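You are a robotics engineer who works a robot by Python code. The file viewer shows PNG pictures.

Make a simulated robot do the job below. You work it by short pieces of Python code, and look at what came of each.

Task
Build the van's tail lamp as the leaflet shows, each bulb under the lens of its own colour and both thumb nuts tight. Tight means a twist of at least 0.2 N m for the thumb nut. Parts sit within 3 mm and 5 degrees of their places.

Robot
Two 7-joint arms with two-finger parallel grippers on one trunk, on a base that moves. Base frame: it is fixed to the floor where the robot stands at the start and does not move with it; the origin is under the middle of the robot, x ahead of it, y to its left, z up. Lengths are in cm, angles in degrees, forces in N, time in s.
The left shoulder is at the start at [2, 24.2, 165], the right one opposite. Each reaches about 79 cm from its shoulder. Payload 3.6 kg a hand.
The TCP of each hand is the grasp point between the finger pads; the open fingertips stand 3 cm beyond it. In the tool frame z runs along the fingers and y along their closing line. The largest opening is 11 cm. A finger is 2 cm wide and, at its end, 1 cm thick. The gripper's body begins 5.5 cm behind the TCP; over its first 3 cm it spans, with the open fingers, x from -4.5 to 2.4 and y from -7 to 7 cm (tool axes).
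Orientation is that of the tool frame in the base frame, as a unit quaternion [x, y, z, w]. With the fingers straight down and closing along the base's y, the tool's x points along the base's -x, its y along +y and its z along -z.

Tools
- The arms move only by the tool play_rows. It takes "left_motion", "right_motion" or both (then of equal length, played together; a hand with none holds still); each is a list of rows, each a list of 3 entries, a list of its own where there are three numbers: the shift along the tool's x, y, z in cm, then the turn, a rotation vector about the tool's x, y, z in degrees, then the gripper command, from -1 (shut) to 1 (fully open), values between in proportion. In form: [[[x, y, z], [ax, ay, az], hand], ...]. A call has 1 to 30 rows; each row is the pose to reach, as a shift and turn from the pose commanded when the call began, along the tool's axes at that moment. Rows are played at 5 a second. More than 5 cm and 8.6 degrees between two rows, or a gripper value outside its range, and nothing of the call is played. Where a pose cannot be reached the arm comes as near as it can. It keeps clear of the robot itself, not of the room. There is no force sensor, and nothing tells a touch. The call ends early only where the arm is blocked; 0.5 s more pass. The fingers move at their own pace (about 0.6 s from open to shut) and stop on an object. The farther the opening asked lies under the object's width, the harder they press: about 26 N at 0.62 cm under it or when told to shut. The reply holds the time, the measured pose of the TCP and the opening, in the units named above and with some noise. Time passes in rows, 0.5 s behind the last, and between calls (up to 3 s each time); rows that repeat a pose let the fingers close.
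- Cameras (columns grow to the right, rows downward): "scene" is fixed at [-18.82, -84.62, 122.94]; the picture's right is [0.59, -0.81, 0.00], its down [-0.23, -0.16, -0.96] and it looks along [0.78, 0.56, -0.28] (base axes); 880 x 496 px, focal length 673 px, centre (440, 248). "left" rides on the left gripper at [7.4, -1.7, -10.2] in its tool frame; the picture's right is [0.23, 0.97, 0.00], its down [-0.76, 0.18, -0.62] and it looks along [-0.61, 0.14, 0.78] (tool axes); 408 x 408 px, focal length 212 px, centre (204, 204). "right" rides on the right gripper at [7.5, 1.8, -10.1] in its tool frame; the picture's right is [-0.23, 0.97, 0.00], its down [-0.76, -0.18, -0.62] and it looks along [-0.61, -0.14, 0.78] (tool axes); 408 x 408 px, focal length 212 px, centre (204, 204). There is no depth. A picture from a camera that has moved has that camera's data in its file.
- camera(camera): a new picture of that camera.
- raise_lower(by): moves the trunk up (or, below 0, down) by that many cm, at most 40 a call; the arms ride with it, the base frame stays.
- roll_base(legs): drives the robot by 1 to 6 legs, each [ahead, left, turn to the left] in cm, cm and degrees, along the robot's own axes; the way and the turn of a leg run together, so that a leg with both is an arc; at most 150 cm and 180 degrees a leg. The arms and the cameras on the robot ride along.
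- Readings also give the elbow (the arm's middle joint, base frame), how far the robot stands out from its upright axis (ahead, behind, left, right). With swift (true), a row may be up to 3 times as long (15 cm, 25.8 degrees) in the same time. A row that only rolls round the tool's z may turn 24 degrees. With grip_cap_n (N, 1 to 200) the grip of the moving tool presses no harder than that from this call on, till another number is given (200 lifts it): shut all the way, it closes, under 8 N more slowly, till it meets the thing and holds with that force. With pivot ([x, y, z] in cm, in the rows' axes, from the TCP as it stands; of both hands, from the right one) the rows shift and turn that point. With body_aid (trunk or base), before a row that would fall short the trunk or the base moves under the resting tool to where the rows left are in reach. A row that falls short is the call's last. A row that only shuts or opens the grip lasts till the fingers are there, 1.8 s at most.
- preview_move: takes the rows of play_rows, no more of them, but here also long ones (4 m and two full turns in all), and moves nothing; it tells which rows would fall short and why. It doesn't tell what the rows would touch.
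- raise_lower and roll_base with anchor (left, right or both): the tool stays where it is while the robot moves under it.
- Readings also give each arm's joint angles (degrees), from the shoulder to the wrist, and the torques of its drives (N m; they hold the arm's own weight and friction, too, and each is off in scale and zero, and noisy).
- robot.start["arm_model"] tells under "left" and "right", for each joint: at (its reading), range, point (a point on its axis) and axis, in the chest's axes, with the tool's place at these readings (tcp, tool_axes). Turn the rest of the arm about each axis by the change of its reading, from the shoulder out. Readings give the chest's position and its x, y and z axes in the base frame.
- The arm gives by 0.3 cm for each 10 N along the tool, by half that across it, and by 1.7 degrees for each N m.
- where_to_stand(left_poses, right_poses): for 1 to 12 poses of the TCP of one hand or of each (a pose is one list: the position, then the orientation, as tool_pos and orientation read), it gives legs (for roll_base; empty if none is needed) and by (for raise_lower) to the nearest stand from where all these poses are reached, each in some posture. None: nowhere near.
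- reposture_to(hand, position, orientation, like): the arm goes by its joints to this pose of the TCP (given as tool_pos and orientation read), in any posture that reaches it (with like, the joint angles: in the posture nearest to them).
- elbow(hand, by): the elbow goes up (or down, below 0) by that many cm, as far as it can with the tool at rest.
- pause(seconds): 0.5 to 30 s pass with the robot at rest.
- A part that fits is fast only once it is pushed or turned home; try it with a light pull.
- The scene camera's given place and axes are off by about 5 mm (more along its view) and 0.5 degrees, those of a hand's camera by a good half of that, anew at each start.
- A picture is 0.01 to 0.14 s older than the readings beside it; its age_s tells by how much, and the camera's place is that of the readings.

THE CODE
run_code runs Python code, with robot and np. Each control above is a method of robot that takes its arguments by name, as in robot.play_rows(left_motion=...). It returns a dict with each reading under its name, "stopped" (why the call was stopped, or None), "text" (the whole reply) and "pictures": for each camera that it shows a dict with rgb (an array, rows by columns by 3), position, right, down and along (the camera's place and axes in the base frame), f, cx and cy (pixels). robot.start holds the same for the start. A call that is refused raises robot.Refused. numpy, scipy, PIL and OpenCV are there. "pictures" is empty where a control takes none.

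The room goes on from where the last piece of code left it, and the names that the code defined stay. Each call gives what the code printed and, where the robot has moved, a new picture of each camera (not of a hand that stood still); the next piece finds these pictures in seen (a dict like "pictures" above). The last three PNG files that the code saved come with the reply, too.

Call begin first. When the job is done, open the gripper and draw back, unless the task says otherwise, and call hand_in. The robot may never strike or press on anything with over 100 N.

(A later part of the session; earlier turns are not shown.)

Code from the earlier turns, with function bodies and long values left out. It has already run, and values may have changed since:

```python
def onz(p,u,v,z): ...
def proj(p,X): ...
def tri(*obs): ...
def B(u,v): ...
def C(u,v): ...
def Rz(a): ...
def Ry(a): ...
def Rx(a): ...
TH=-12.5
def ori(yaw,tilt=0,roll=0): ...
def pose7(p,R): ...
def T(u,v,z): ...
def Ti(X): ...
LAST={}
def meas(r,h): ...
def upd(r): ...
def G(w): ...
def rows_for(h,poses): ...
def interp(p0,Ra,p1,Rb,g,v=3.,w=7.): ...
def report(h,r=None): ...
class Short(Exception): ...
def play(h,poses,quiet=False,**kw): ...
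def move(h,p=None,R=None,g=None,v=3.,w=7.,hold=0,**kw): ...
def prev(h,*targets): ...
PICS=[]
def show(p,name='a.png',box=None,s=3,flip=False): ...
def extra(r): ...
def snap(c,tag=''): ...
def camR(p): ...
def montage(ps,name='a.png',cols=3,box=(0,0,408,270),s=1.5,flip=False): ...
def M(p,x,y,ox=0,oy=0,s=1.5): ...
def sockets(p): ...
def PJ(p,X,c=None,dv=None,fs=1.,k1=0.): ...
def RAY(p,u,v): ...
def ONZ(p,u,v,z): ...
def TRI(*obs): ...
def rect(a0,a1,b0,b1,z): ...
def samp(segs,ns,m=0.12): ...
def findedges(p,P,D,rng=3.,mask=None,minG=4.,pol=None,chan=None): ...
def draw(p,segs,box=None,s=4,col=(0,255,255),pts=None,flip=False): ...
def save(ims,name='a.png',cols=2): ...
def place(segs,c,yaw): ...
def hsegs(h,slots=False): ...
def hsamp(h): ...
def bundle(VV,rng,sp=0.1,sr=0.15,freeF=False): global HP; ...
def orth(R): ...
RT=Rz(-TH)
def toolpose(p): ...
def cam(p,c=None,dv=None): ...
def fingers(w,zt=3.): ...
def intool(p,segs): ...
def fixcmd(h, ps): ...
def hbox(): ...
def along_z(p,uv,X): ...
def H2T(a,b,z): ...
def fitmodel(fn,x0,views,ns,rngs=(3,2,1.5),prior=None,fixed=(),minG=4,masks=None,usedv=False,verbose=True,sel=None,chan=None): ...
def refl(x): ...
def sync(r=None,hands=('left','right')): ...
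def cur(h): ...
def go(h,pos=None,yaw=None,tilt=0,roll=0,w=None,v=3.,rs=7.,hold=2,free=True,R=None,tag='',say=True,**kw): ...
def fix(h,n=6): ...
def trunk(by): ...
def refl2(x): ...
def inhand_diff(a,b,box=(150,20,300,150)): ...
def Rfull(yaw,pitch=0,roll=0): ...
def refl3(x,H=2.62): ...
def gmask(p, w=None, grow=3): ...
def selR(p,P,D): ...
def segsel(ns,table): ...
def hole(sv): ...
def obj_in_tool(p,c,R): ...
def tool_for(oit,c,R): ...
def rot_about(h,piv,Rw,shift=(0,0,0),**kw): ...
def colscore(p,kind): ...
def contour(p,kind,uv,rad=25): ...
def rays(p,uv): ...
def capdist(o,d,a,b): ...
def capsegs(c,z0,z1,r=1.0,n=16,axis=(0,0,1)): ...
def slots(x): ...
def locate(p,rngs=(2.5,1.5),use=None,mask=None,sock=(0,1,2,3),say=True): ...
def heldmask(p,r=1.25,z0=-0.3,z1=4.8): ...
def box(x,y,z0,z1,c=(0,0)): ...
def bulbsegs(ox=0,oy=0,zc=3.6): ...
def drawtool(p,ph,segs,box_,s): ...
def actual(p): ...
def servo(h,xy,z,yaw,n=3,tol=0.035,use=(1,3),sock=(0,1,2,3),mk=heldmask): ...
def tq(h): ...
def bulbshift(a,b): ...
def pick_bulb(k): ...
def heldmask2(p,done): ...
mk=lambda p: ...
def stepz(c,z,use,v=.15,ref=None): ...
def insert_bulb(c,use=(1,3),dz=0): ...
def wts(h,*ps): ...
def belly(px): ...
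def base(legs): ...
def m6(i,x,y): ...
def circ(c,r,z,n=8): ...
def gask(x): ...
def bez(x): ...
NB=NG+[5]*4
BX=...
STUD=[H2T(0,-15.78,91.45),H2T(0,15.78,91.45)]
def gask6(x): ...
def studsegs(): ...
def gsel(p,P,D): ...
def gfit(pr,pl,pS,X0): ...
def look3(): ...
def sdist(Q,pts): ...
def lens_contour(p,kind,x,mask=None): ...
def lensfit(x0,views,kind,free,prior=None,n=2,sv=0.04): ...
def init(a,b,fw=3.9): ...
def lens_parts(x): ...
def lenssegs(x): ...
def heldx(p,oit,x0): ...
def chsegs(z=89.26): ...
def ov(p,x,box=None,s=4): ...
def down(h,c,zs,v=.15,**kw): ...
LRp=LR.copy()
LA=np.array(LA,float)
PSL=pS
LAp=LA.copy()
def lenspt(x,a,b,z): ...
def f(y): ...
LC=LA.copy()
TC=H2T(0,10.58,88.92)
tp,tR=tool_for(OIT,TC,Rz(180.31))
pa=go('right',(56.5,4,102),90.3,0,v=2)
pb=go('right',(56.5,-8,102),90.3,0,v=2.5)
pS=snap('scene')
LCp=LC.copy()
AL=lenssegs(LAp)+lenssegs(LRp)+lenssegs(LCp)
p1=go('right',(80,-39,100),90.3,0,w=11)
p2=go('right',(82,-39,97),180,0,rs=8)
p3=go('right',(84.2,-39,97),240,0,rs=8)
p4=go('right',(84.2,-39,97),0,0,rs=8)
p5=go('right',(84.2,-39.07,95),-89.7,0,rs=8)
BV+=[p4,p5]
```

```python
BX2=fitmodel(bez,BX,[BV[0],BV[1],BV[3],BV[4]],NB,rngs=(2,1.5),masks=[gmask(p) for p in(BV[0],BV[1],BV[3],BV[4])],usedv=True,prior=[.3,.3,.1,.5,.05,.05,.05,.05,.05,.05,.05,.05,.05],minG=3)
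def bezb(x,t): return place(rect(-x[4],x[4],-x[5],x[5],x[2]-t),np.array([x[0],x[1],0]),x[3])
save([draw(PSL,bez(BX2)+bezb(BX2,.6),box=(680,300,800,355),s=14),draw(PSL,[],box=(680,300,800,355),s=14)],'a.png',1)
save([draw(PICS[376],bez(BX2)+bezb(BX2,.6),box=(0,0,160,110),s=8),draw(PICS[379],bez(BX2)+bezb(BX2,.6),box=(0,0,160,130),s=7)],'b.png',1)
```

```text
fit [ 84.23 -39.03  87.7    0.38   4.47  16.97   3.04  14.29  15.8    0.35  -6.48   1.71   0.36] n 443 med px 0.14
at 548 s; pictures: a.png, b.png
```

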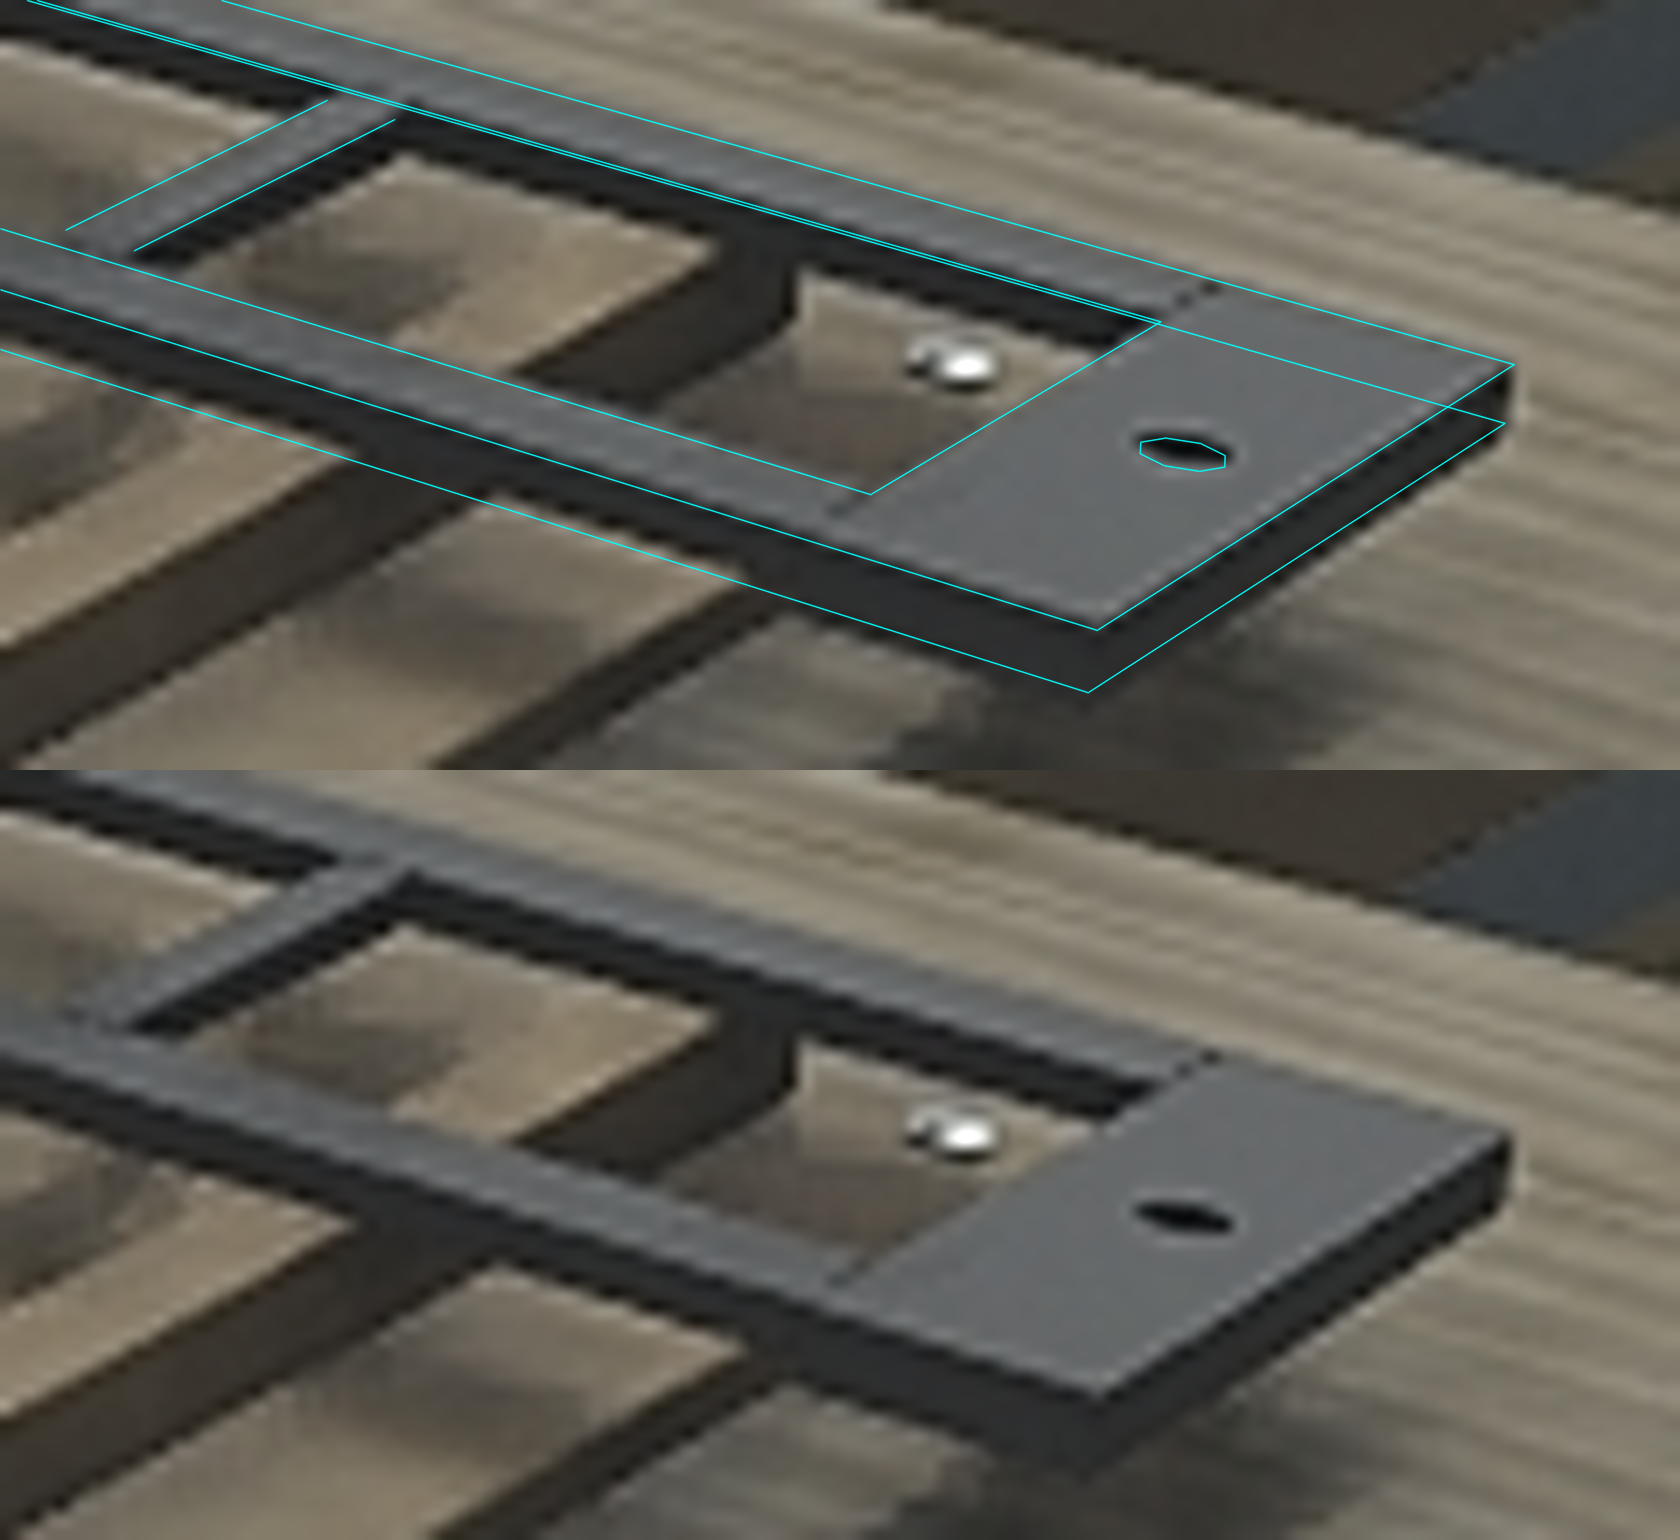

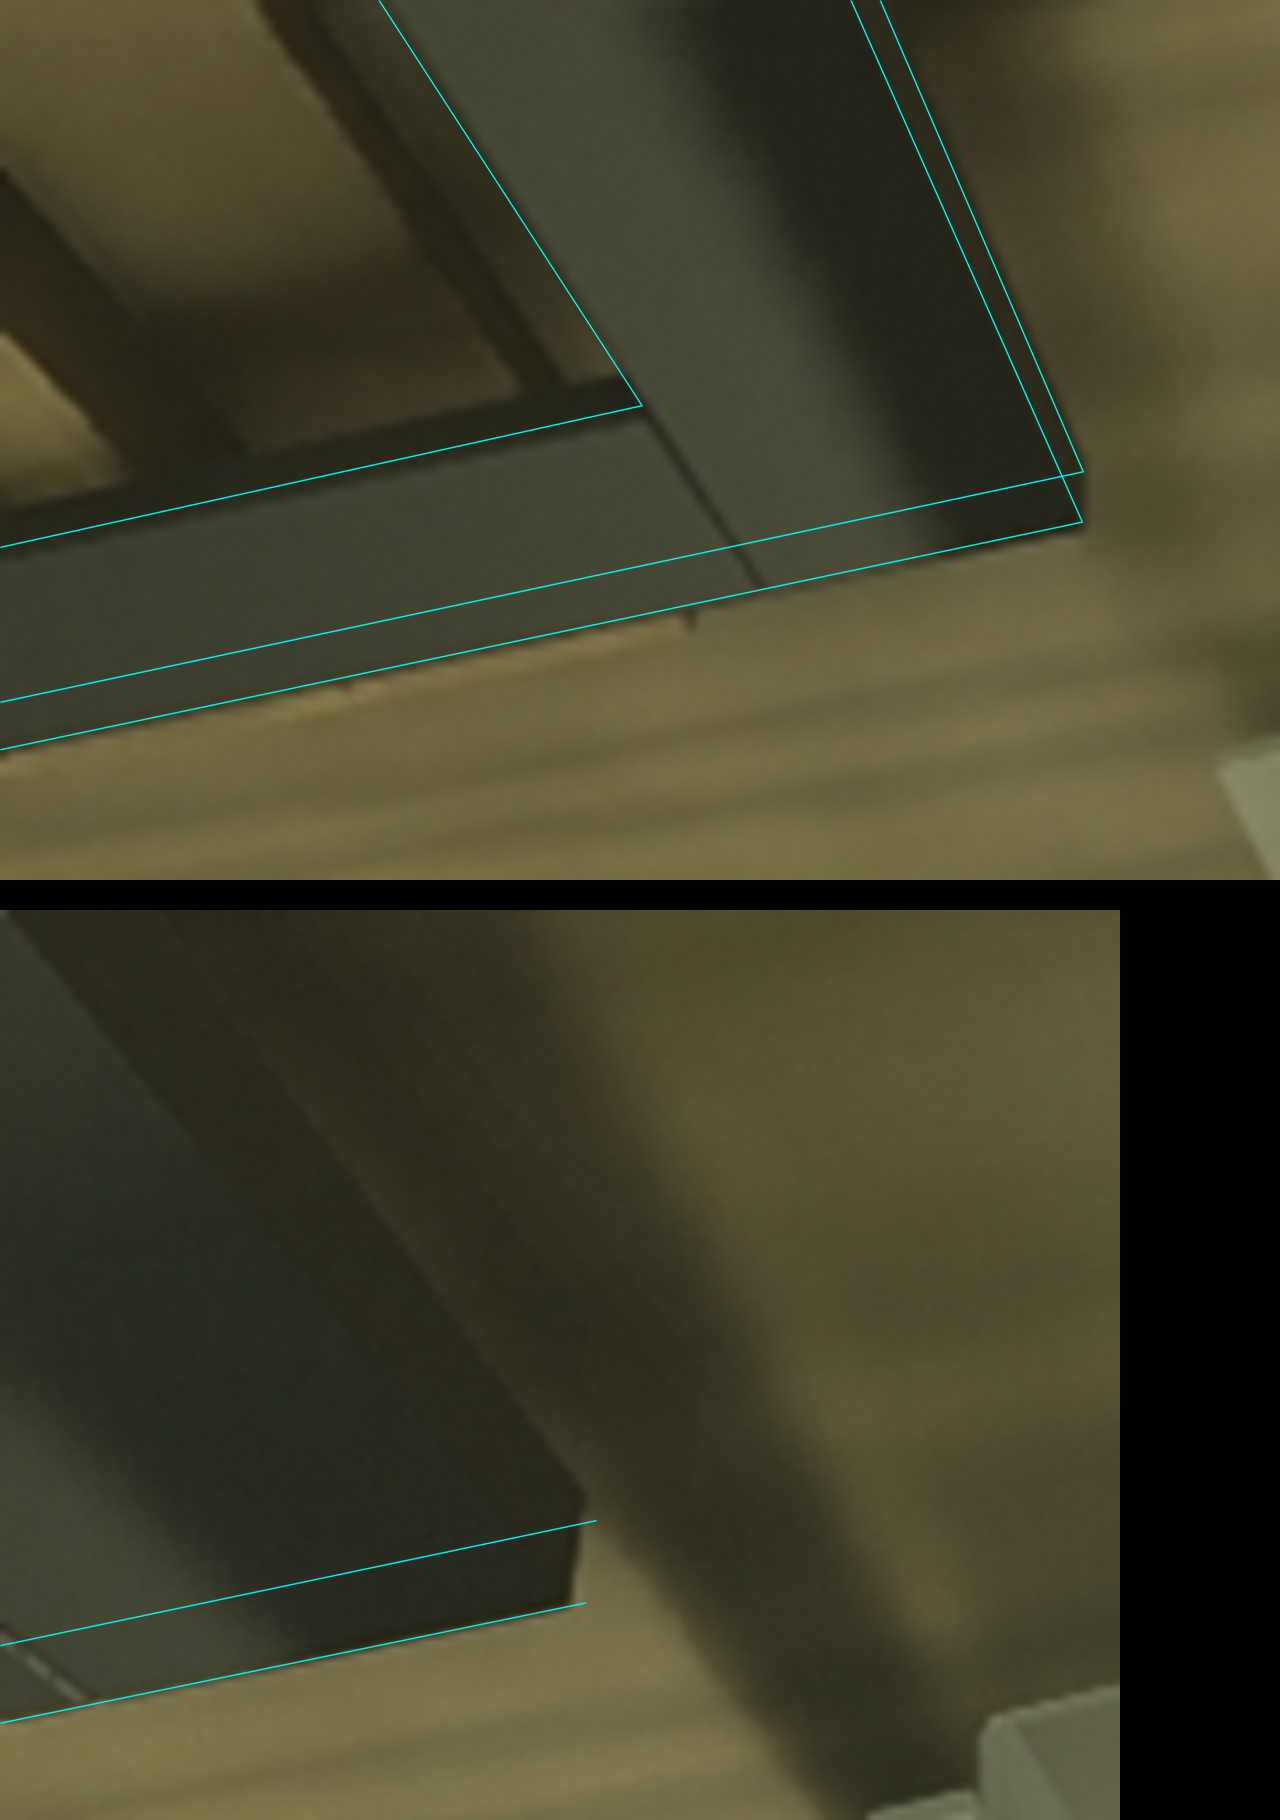

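```python
BX=BX2.copy();BX[2]=87.72;yb=-90+.36
p=go('right',(BX[0],BX[1],92),yb,0,w=10.4,v=1.5)
p=go('right',(BX[0],BX[1],90.5),yb,0,v=.7)
fix('right',2)
pa=go('right',(BX[0],BX[1],89.62),yb,0,v=.4)
p=go('right',w=9.4,hold=1)
pg=go('right',w=0,hold=4,free=False,grip_cap_n=200);print(tq('right'))
pm=go('right',(BX[0],BX[1],90.2),v=.2,free=False);print(tq('right'))
pS=snap('scene')
OB=obj_in_tool(pg,BX[:3],Rz(BX[3]));print(OB)
def bez6(x):
    u,v,z,yaw,pit,rol=x;S=bez(np.r_[0,0,0,0,BX[4:]]);R=Rz(yaw)@Rx(pit)@Ry(rol);c=np.array([u,v,z])
    return [(R@a+c,R@b+c) for a,b in S]
def held6(p,oit): return heldx(p,oit,LA)[[0,1,2,3,11,12]]
save([draw(pg,bez(BX),s=3),draw(pm,bez6(held6(pm,OB)),s=3)],'a.png',1)
save([draw(pS,bez6(held6(pm,OB)),box=(530,240,800,360),s=7)],'b.png',1)
```

```text
right 415 at [ 84.28 -39.01  92.04] err [ 0.06  0.02  0.04 -0.31 -0.09  0.04] w 10.39 q [47.9, 48.5, -29.0, 61.8, 91.6, -114.1, 148.3]
right 416 at [ 84.36 -38.95  90.68] err [ 0.13  0.08  0.18 -0.21 -0.    0.04] w 10.39 q [47.2, 47.5, -29.1, 60.1, 89.6, -111.5, 146.2]
fix right [ 0.09  0.05  0.11 -0.26 -0.05  0.04]
right 417 at [ 84.22 -39.    89.57] err [-0.    0.03 -0.05  0.46  0.05 -0.04] w 10.39 q [46.3, 47.1, -28.8, 59.1, 88.8, -109.3, 144.4]
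right 418 at [ 84.25 -39.07  89.54] err [ 0.02 -0.04 -0.08  0.45  0.08 -0.05] w 9.39 q [46.3, 47.1, -28.8, 59.0, 88.8, -109.3, 144.3]
right 419 at [ 84.26 -39.06  89.55] err [ 0.03 -0.03 -0.07  0.42  0.14 -0.06] w 8.91 q [46.4, 47.1, -28.8, 59.0, 88.8, -109.4, 144.4]
[14.2   8.32  6.89  4.47 -0.01 -0.03 -0.05]
right 420 at [ 84.25 -38.99  90.14] err [ 0.02  0.04 -0.06  0.34  0.07 -0.04] w 8.91 q [46.6, 47.5, -28.8, 59.8, 89.6, -110.5, 145.3]
[13.55  7.88  6.9   4.25  0.01 -0.11 -0.08]
(array([ 0.02, -0.03,  1.83]), array([[ 0.  ,  1.  ,  0.01],
       [ 1.  , -0.  , -0.  ],
       [-0.  ,  0.01, -1.  ]]))
at 555 s; pictures: scene, right, a.png, b.png
```

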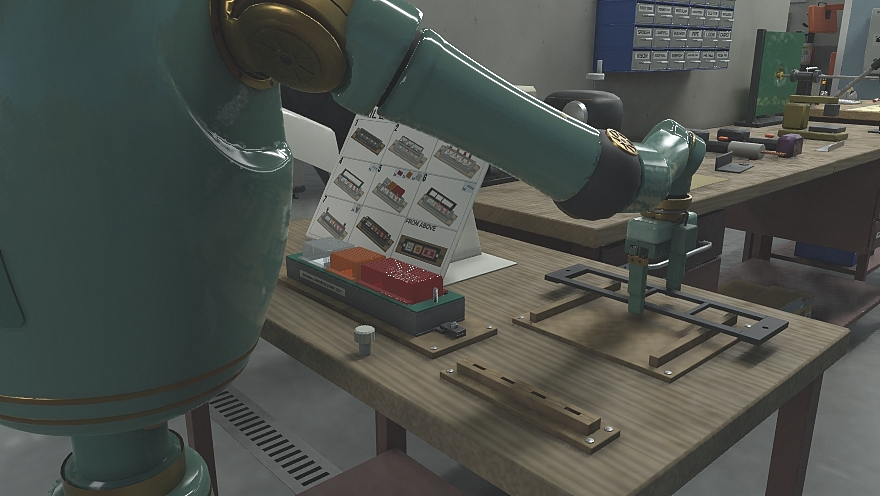

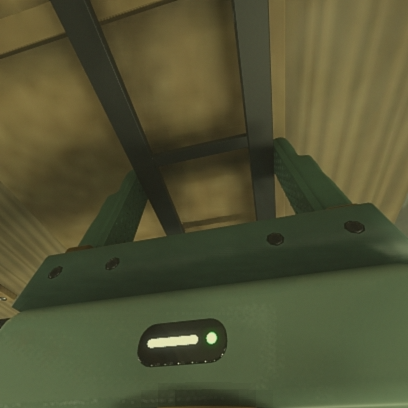

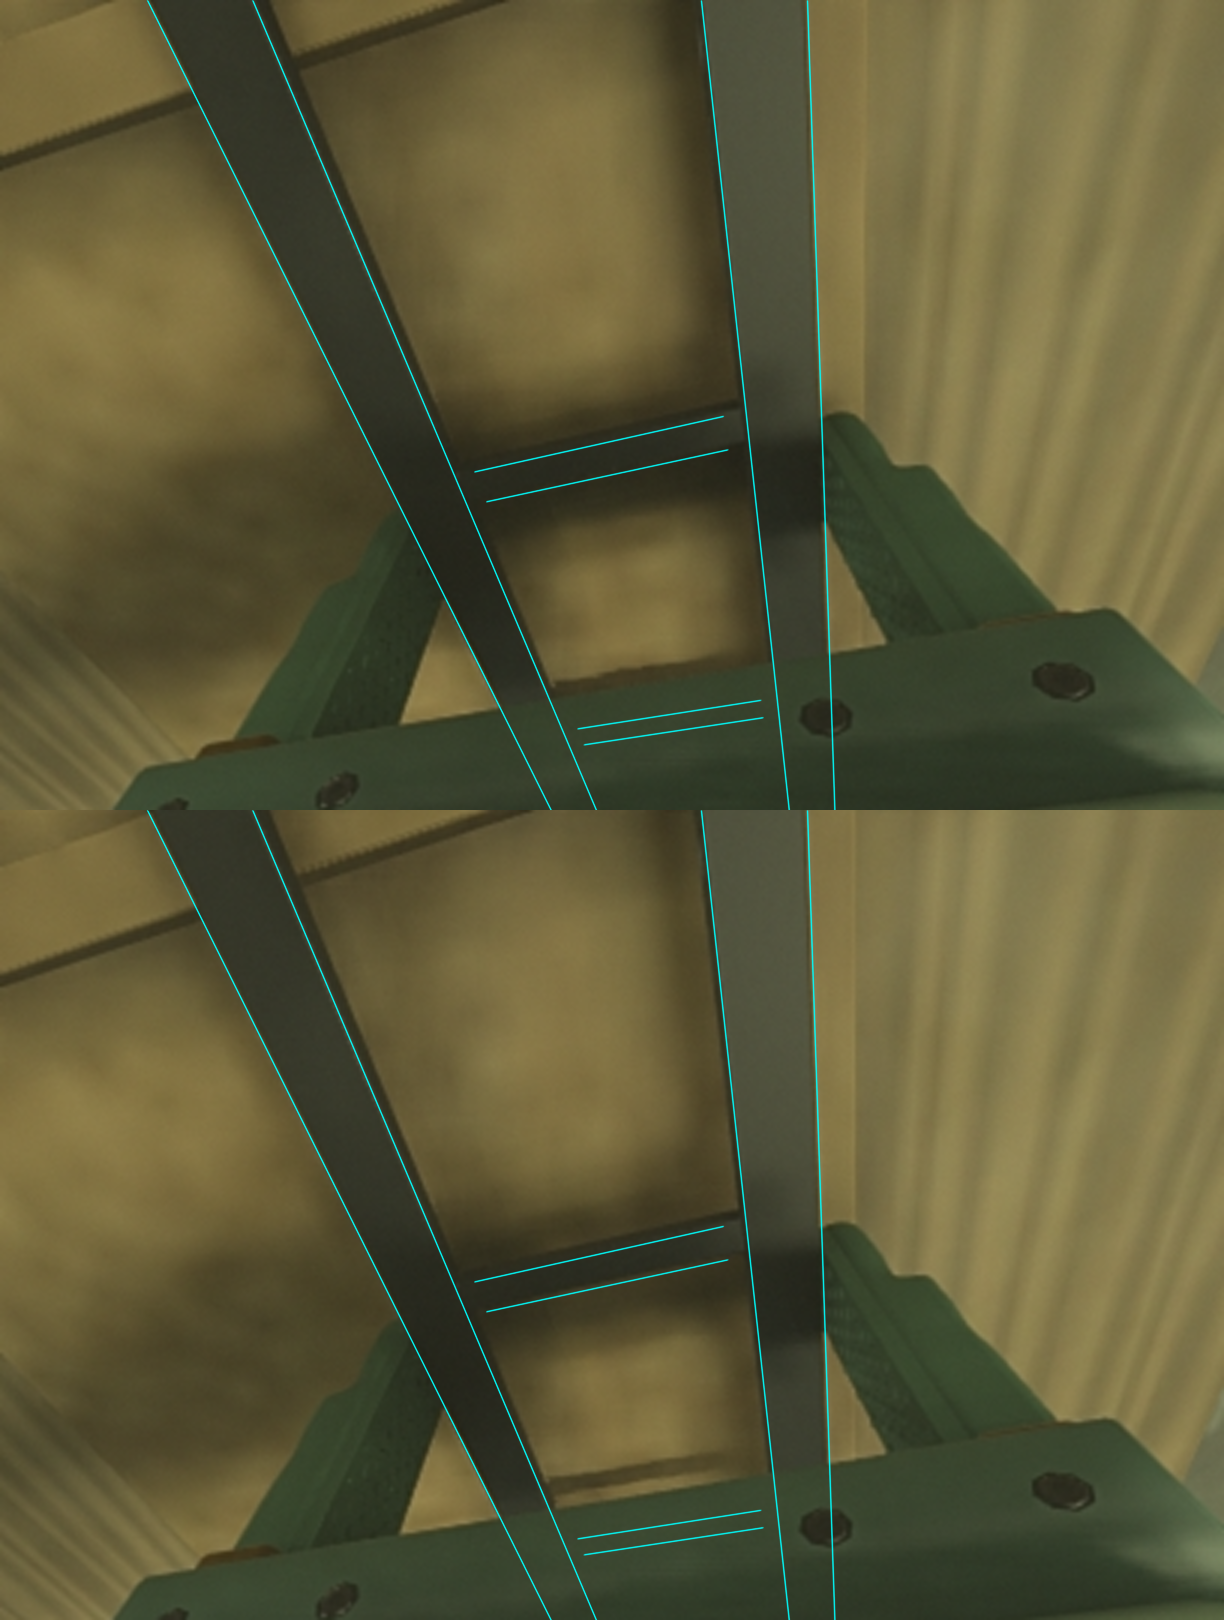

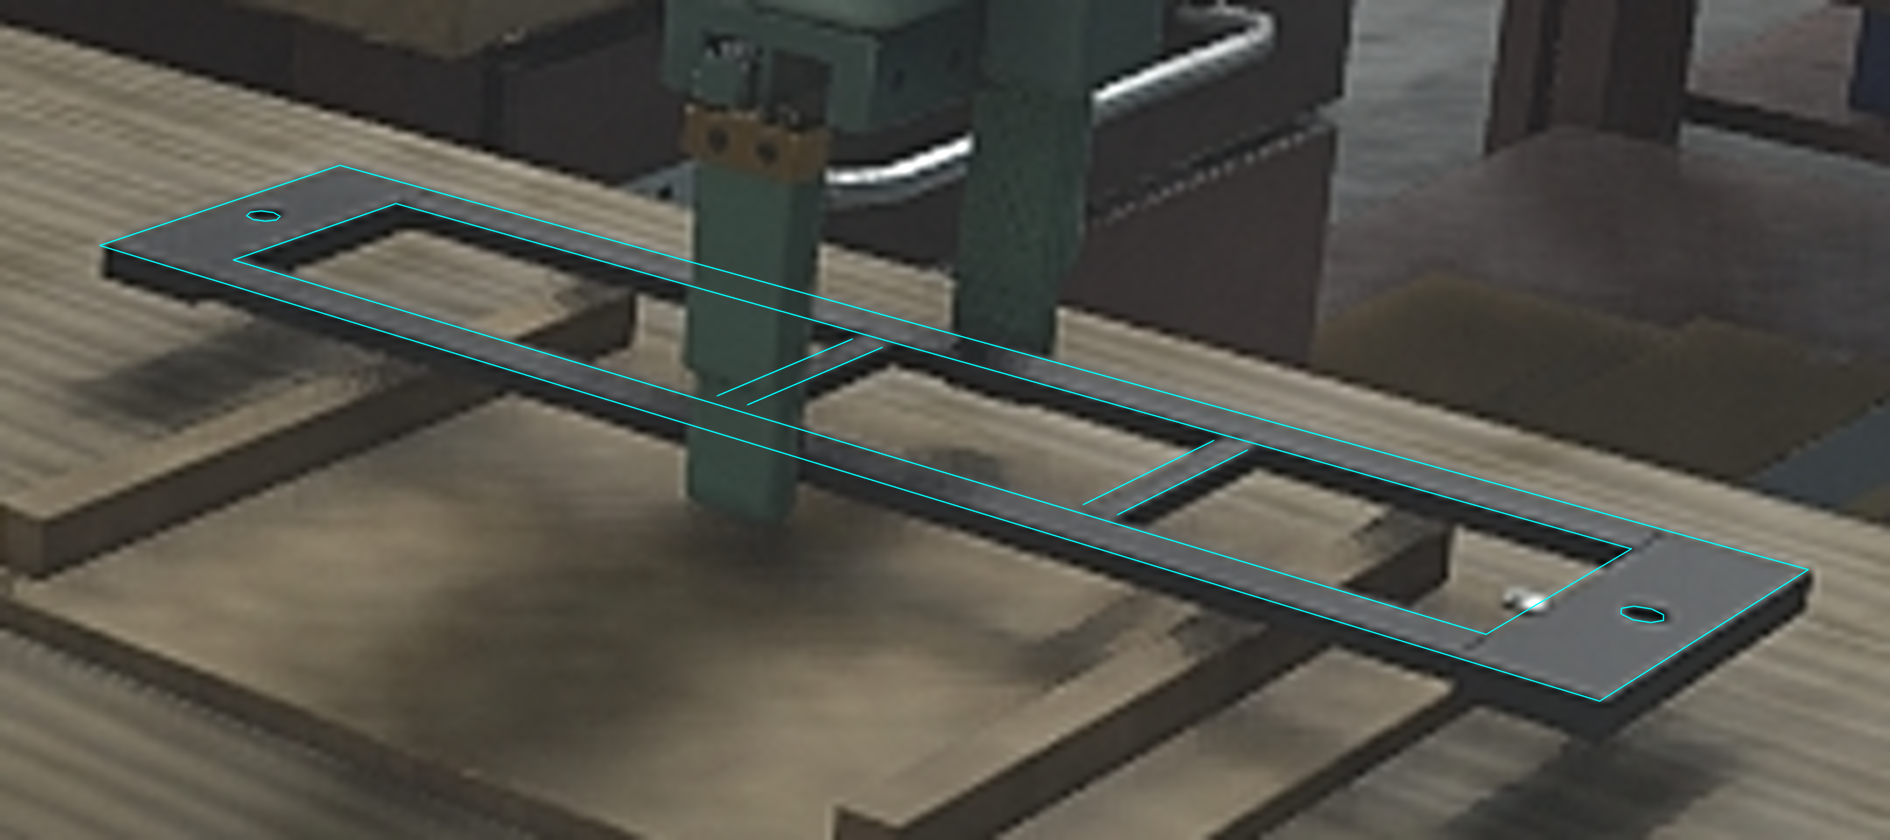

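```python
go('right',(BX[0],BX[1],95),v=1,free=False)
go('right',(76,-41,96),v=1.5)
pq=go('right',(76,-41,96),0,0,rs=5)
pq2=go('right',(74,-40,97),90.3,0,rs=5);print(Ti(LAST['right_elbow']))
pS=snap('scene')
save([draw(pq2,bez6(held6(pq2,OB)),s=3)],'a.png',1)
save([draw(pS,bez6(held6(pq2,OB)),box=(470,190,770,330),s=6)],'b.png',1)
TB=H2T(0,0,90.42);tpB,tRB=tool_for(OB,TB,Rz(180.31));print(tpB,tRB)
prev('right',(T(58,-30,98),RT.T@tRB),(T(tpB[0],tpB[1],98),RT.T@tRB),(T(*tpB),RT.T@tRB))
print(cur('left'),LAST['left_joint angles'])
prev('left',(T(52,20,103),ori(TH-30)),(T(61.3,12.5,100),ori(TH)))
```

```text
right 422 at [ 84.21 -39.13  94.83] err [-0.02 -0.1  -0.17  0.35  0.14  0.01] w 8.91 q [48.6, 49.8, -26.8, 65.0, 95.6, -120.2, 152.4]
right 423 at [ 76.07 -41.03  95.98] err [ 0.07 -0.03 -0.02  0.34  0.12 -0.06] w 8.91 q [29.3, 66.4, -22.9, 92.0, 106.7, -114.3, 163.3]
right 424 at [ 76.08 -41.05  95.97] err [ 0.08 -0.05 -0.03  0.43  0.21 -0.06] w 8.91 q [25.3, 61.1, -13.4, 92.0, 105.9, -122.8, 75.9]
right 425 at [ 73.98 -39.93  96.99] err [-0.02  0.07 -0.01  0.22 -0.07 -0.11] w 8.91 q [19.9, 55.7, -3.2, 98.7, 109.0, -135.5, -5.0]
[ 49.19 -53.84 109.19]
[56.56 -6.17 92.25] [[ 0.   -1.    0.  ]
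 [-1.   -0.   -0.01]
 [ 0.01 -0.   -1.  ]]
every row is in reach
(array([ 42.89,  27.28, 104.05]), array([[-0.18,  0.98, -0.  ],
       [ 0.98,  0.18,  0.  ],
       [ 0.01, -0.  , -1.  ]])) [66.3, 55.4, -59.2, 118.2, 125.1, -129.6, -1.1]
every row is in reach
at 566 s; pictures: scene, right, a.png, b.png
```

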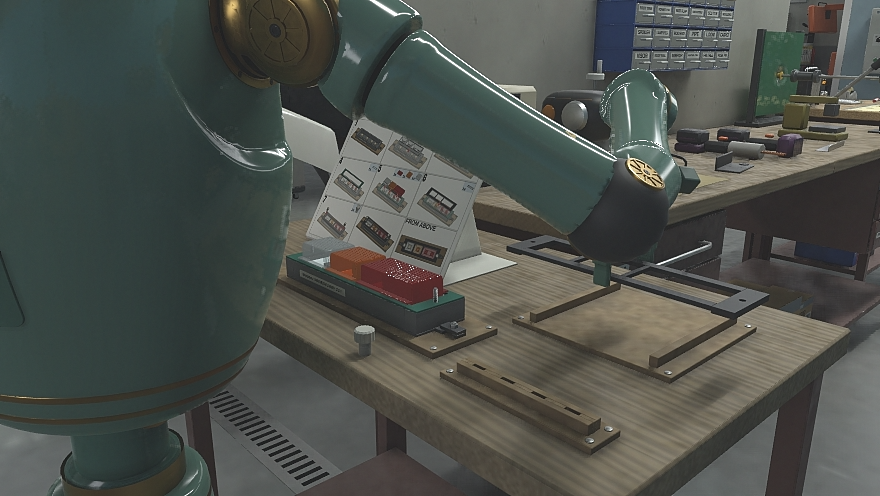

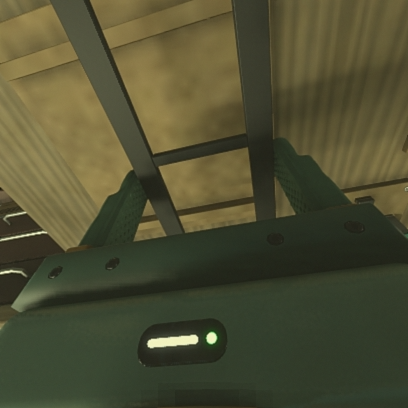

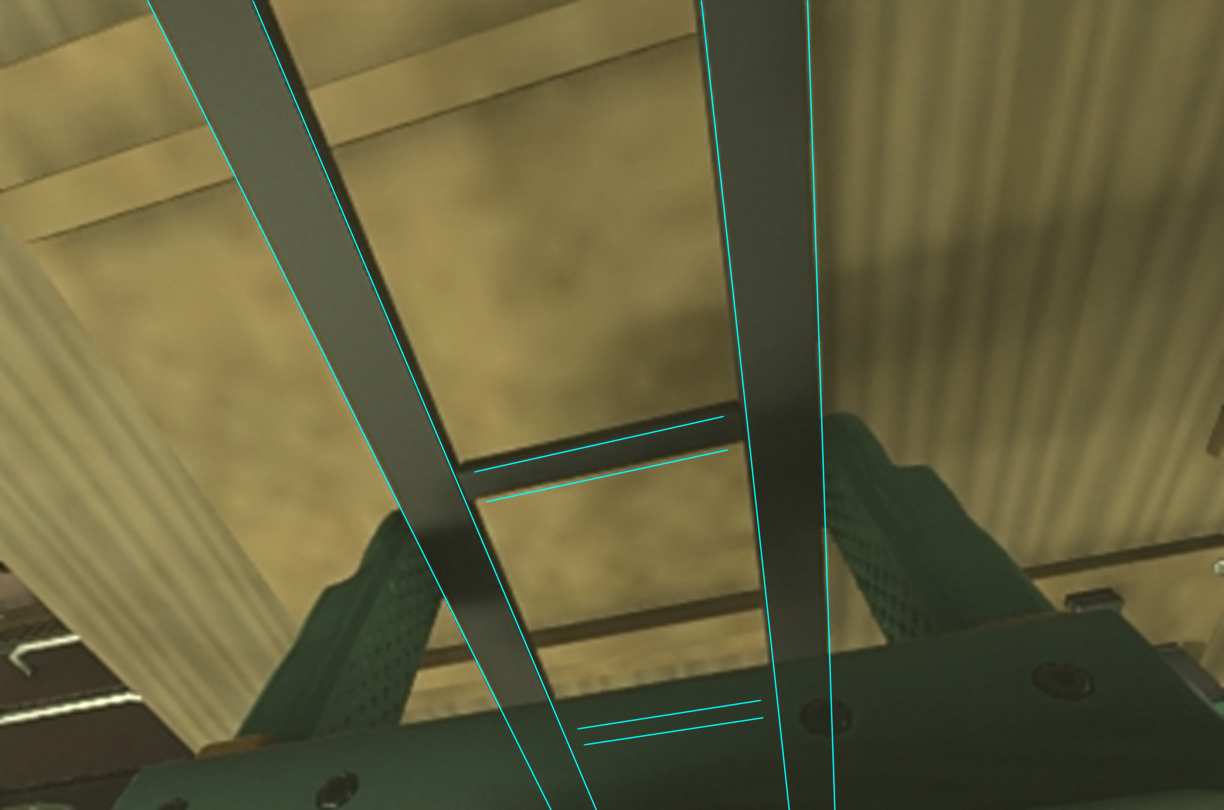

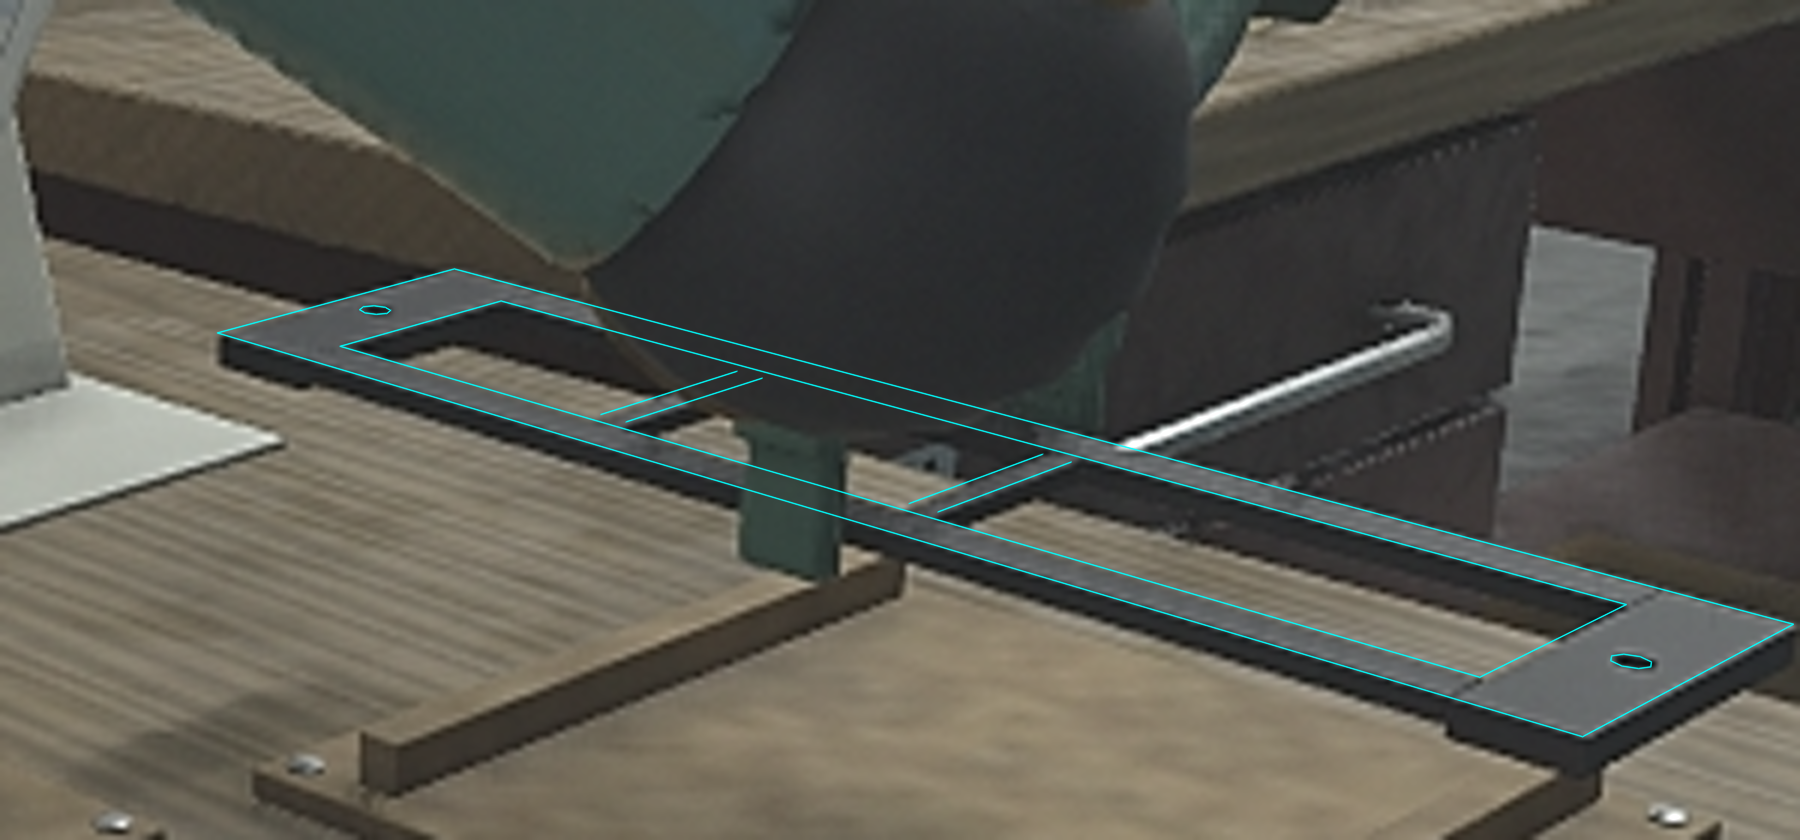

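```python
r=upd(robot.elbow(hand='right',by=12));print(extra(r),Ti(r['right_elbow']),r['right_joint angles'],Ti(r['right_tool_pos']))
go('right',(58,-36,98.5),R=tRB,v=2);print(Ti(LAST['right_elbow']))
go('right',(tpB[0],tpB[1],98),R=tRB,v=2);print(Ti(LAST['right_elbow']))
pr=go('right',(tpB[0],tpB[1],96),R=tRB,v=1)
go('left',(52,21,103),-30,0,w=11)
pl=go('left',(61.3,13,100),0,0)
pr=snap('right');pS=snap('scene')
X0=held6(pr,OB);print(X0)
def two(p,A,B,box=None,s=4):
    a=draw(p,A,box=box,s=s,col=(255,255,0));b=draw(p,B,box=box,s=s);c=draw(p,[],box=box,s=s)
    m=(np.abs(b.astype(int)-c).sum(2)>0)[...,None];return np.where(m,b,a)
save([two(pl,studsegs()+lenssegs(LCp),bez6(X0),s=3),two(pr,lenssegs(LAp)+lenssegs(LRp),bez6(X0),s=3)],'a.png',1)
save([two(pS,studsegs(),bez6(X0),box=(275,215,480,330),s=8)],'b.png',1)
```

```text
[] [ 51.49 -57.69 120.47] [51.7, 78.0, -56.8, 98.7, 110.4, -97.8, -17.1] [ 73.96 -39.97  96.95]
right 427 at [ 58.12 -36.12  98.5 ] err [ 0.12 -0.12 -0.    0.37 -0.05  0.23] w 8.91 q [44.7, 93.2, -59.7, 137.4, 102.4, -88.7, 7.4]
[ 46.71 -61.31 125.92]
right 428 at [56.56 -6.23 98.13] err [-0.   -0.06  0.13  0.5   0.05  0.39] w 8.91 q [68.5, 29.7, -75.2, 113.7, 112.0, -124.0, 56.8]
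[ 61.07 -34.58 113.4 ]
right 429 at [56.54 -6.29 96.05] err [-0.02 -0.13  0.05  0.39 -0.02  0.34] w 8.91 q [64.5, 29.3, -74.1, 112.7, 108.1, -123.8, 55.0]
left 430 at [ 52.22  20.97 103.02] err [ 0.22 -0.03  0.02  0.14 -0.21  0.16] w 10.98 q [76.8, 37.1, -72.2, 102.8, 119.5, -123.2, 50.1]
left 431 at [ 61.41  12.96 100.04] err [ 0.11 -0.04  0.04 -0.26 -0.02 -0.17] w 10.98 q [79.9, 15.1, -78.6, 78.2, 112.2, -114.9, 74.0]
[  56.56   -6.3    94.22 -179.35   -0.37    0.02]
at 578 s; pictures: scene, right, left, a.png, b.png
```

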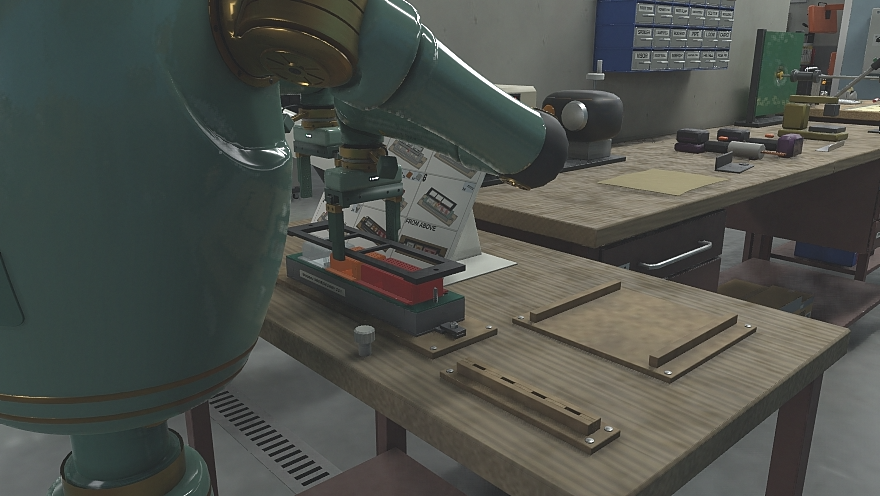

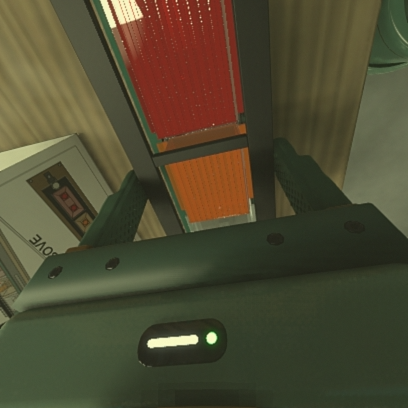

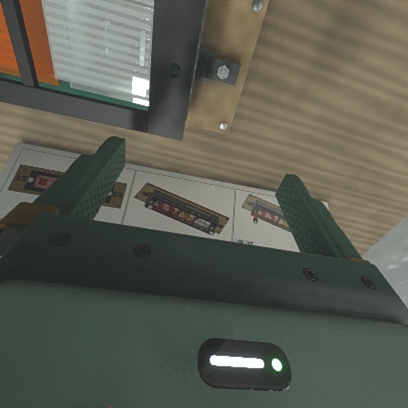

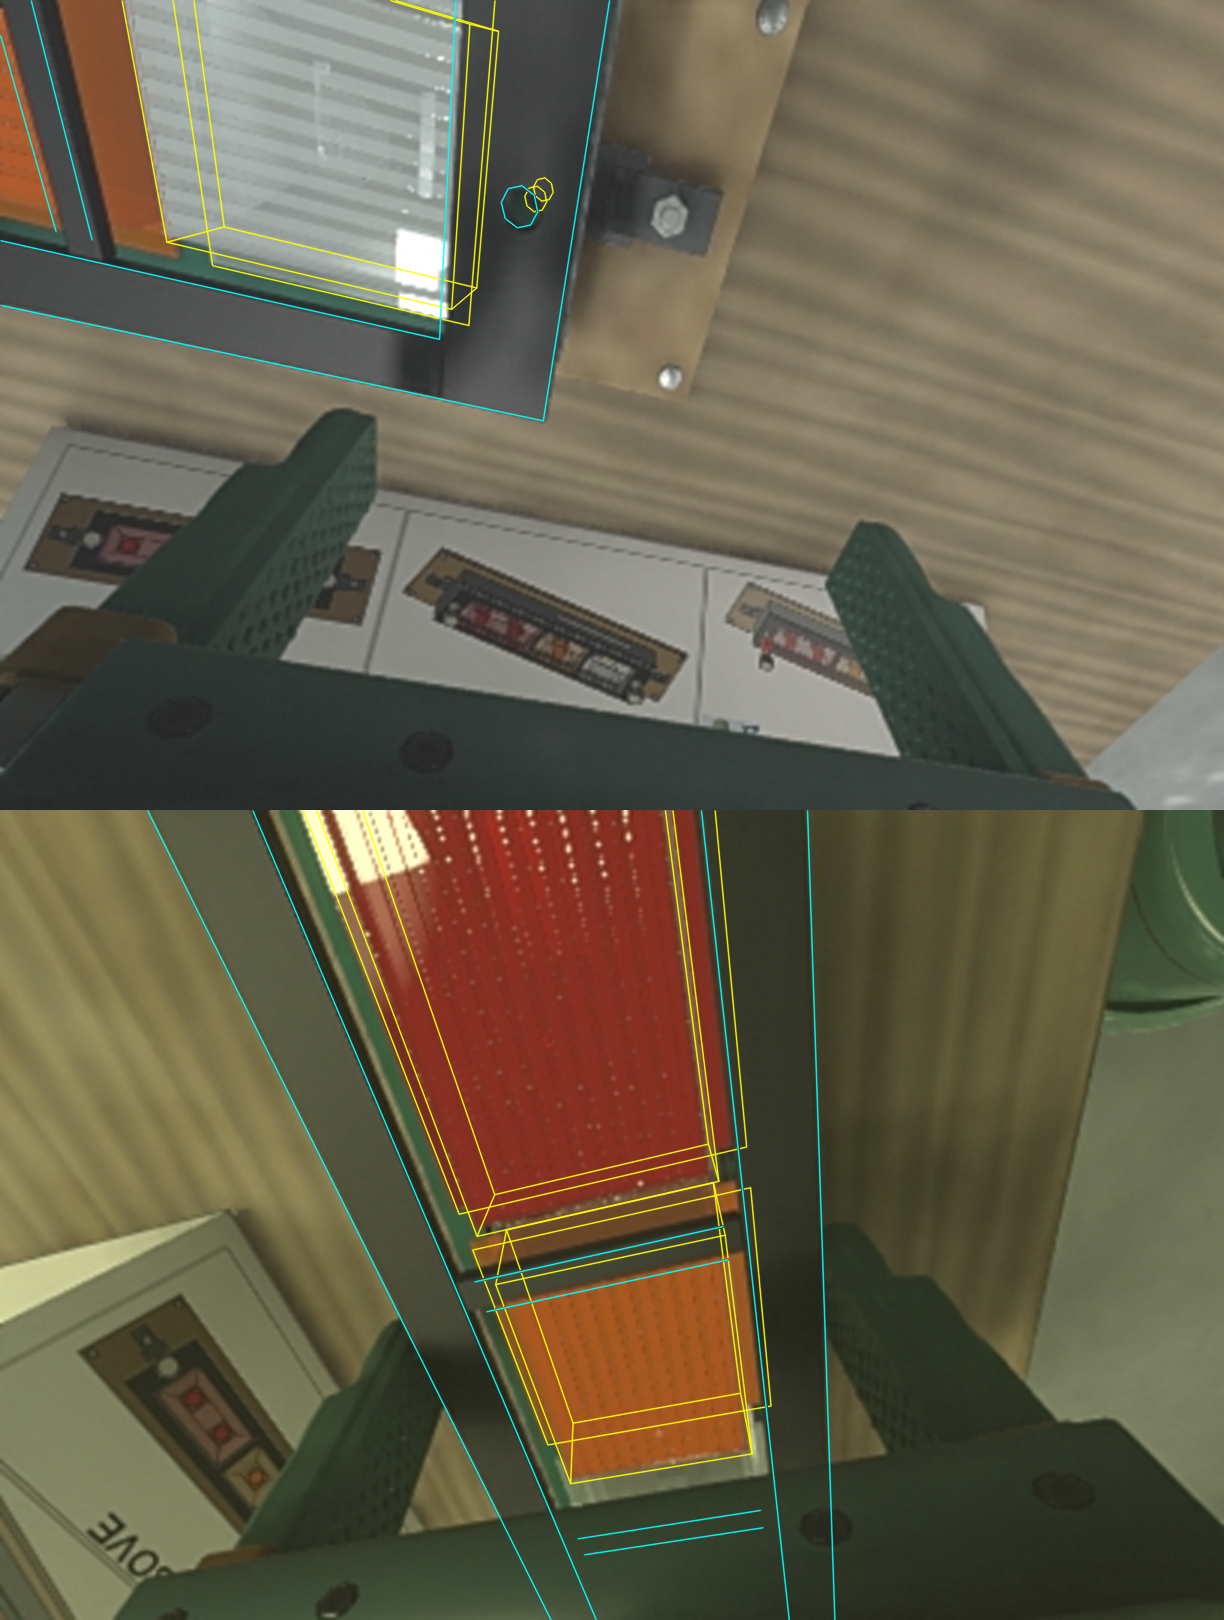

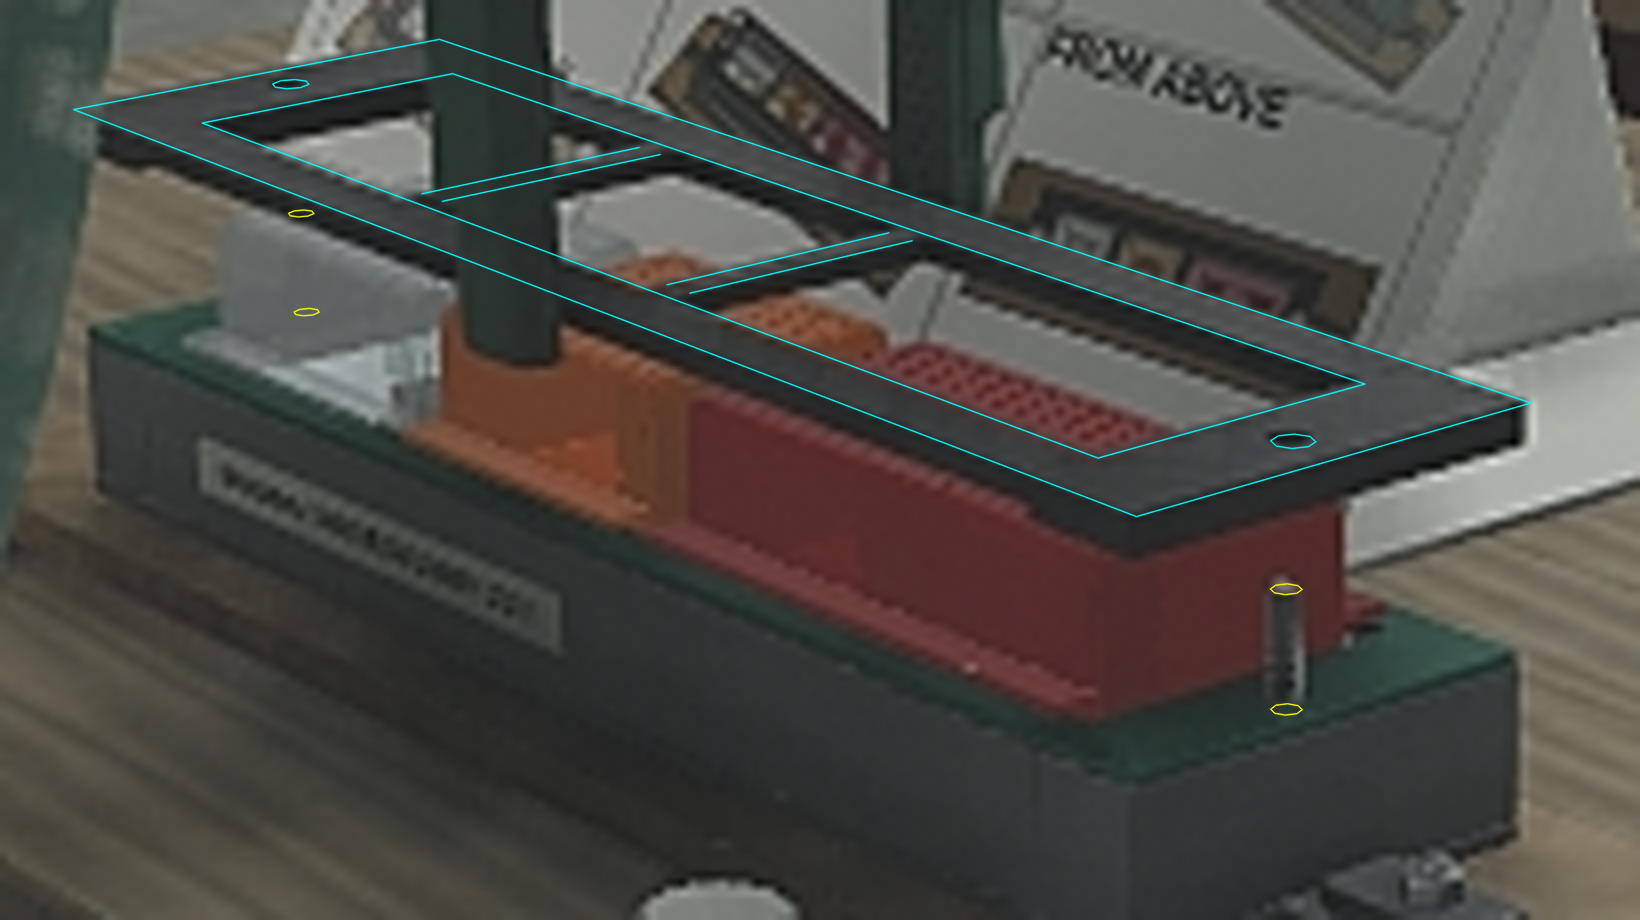

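```python
fix('right',2)
pl=go('left',(63.7,11.3,99.5),0,0,v=1.5)
pr=go('right',(tpB[0],tpB[1],95.5),R=tRB,v=.4)
pr=go('right',(tpB[0],tpB[1],95.1),R=tRB,v=.3)
def look(tag=''):
    global pr,pl,pS,X0
    pr=snap('right');pl=snap('left');pS=snap('scene');X0=held6(pr,OB);print('bezel by hand',X0)
    R=Rz(X0[3])@Rx(X0[4])@Ry(X0[5])
    print('hole-stud R',X0[:3]+R@[0,15.79,0]-STUD[0],'L',X0[:3]+R@[0,-15.79,0]-STUD[1])
    bL=(130,0,290,110)
    save([two(pl,studsegs()+lenssegs(LCp),bez6(X0),box=bL,s=8),draw(pl,[],box=bL,s=8)],'a.png',1)
    save([two(pS,studsegs(),bez6(X0),box=(380,255,480,315),s=12),draw(pS,[],box=(380,255,480,315),s=12)],'b.png',1)
    save([draw(pr,[],box=(70,0,300,240),s=5)],'c.png',1)
look()
```

```text
fix right [-0.01 -0.09  0.09  0.45  0.02  0.37]
left 434 at [63.83 11.28 99.52] err [ 0.13 -0.02  0.02  0.11 -0.09 -0.23] w 10.98 q [80.0, 8.9, -78.3, 69.4, 110.1, -113.9, 70.8]
right 435 at [56.57 -6.14 95.52] err [ 0.01  0.03  0.02 -0.47  0.06 -0.28] w 8.91 q [64.1, 28.7, -74.7, 111.3, 107.5, -123.7, 55.1]
right 436 at [56.59 -6.04 95.1 ] err [ 0.02  0.13 -0.   -0.38 -0.07 -0.25] w 8.91 q [63.5, 28.6, -74.8, 111.2, 106.7, -123.4, 54.7]
bezel by hand [  56.62   -6.08   93.27 -179.94    0.38    0.07]
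hole-stud R [-0.04  0.1   1.92] L [0.09 0.12 1.71]
at 581 s; pictures: scene, right, left, a.png, b.png, c.png
```

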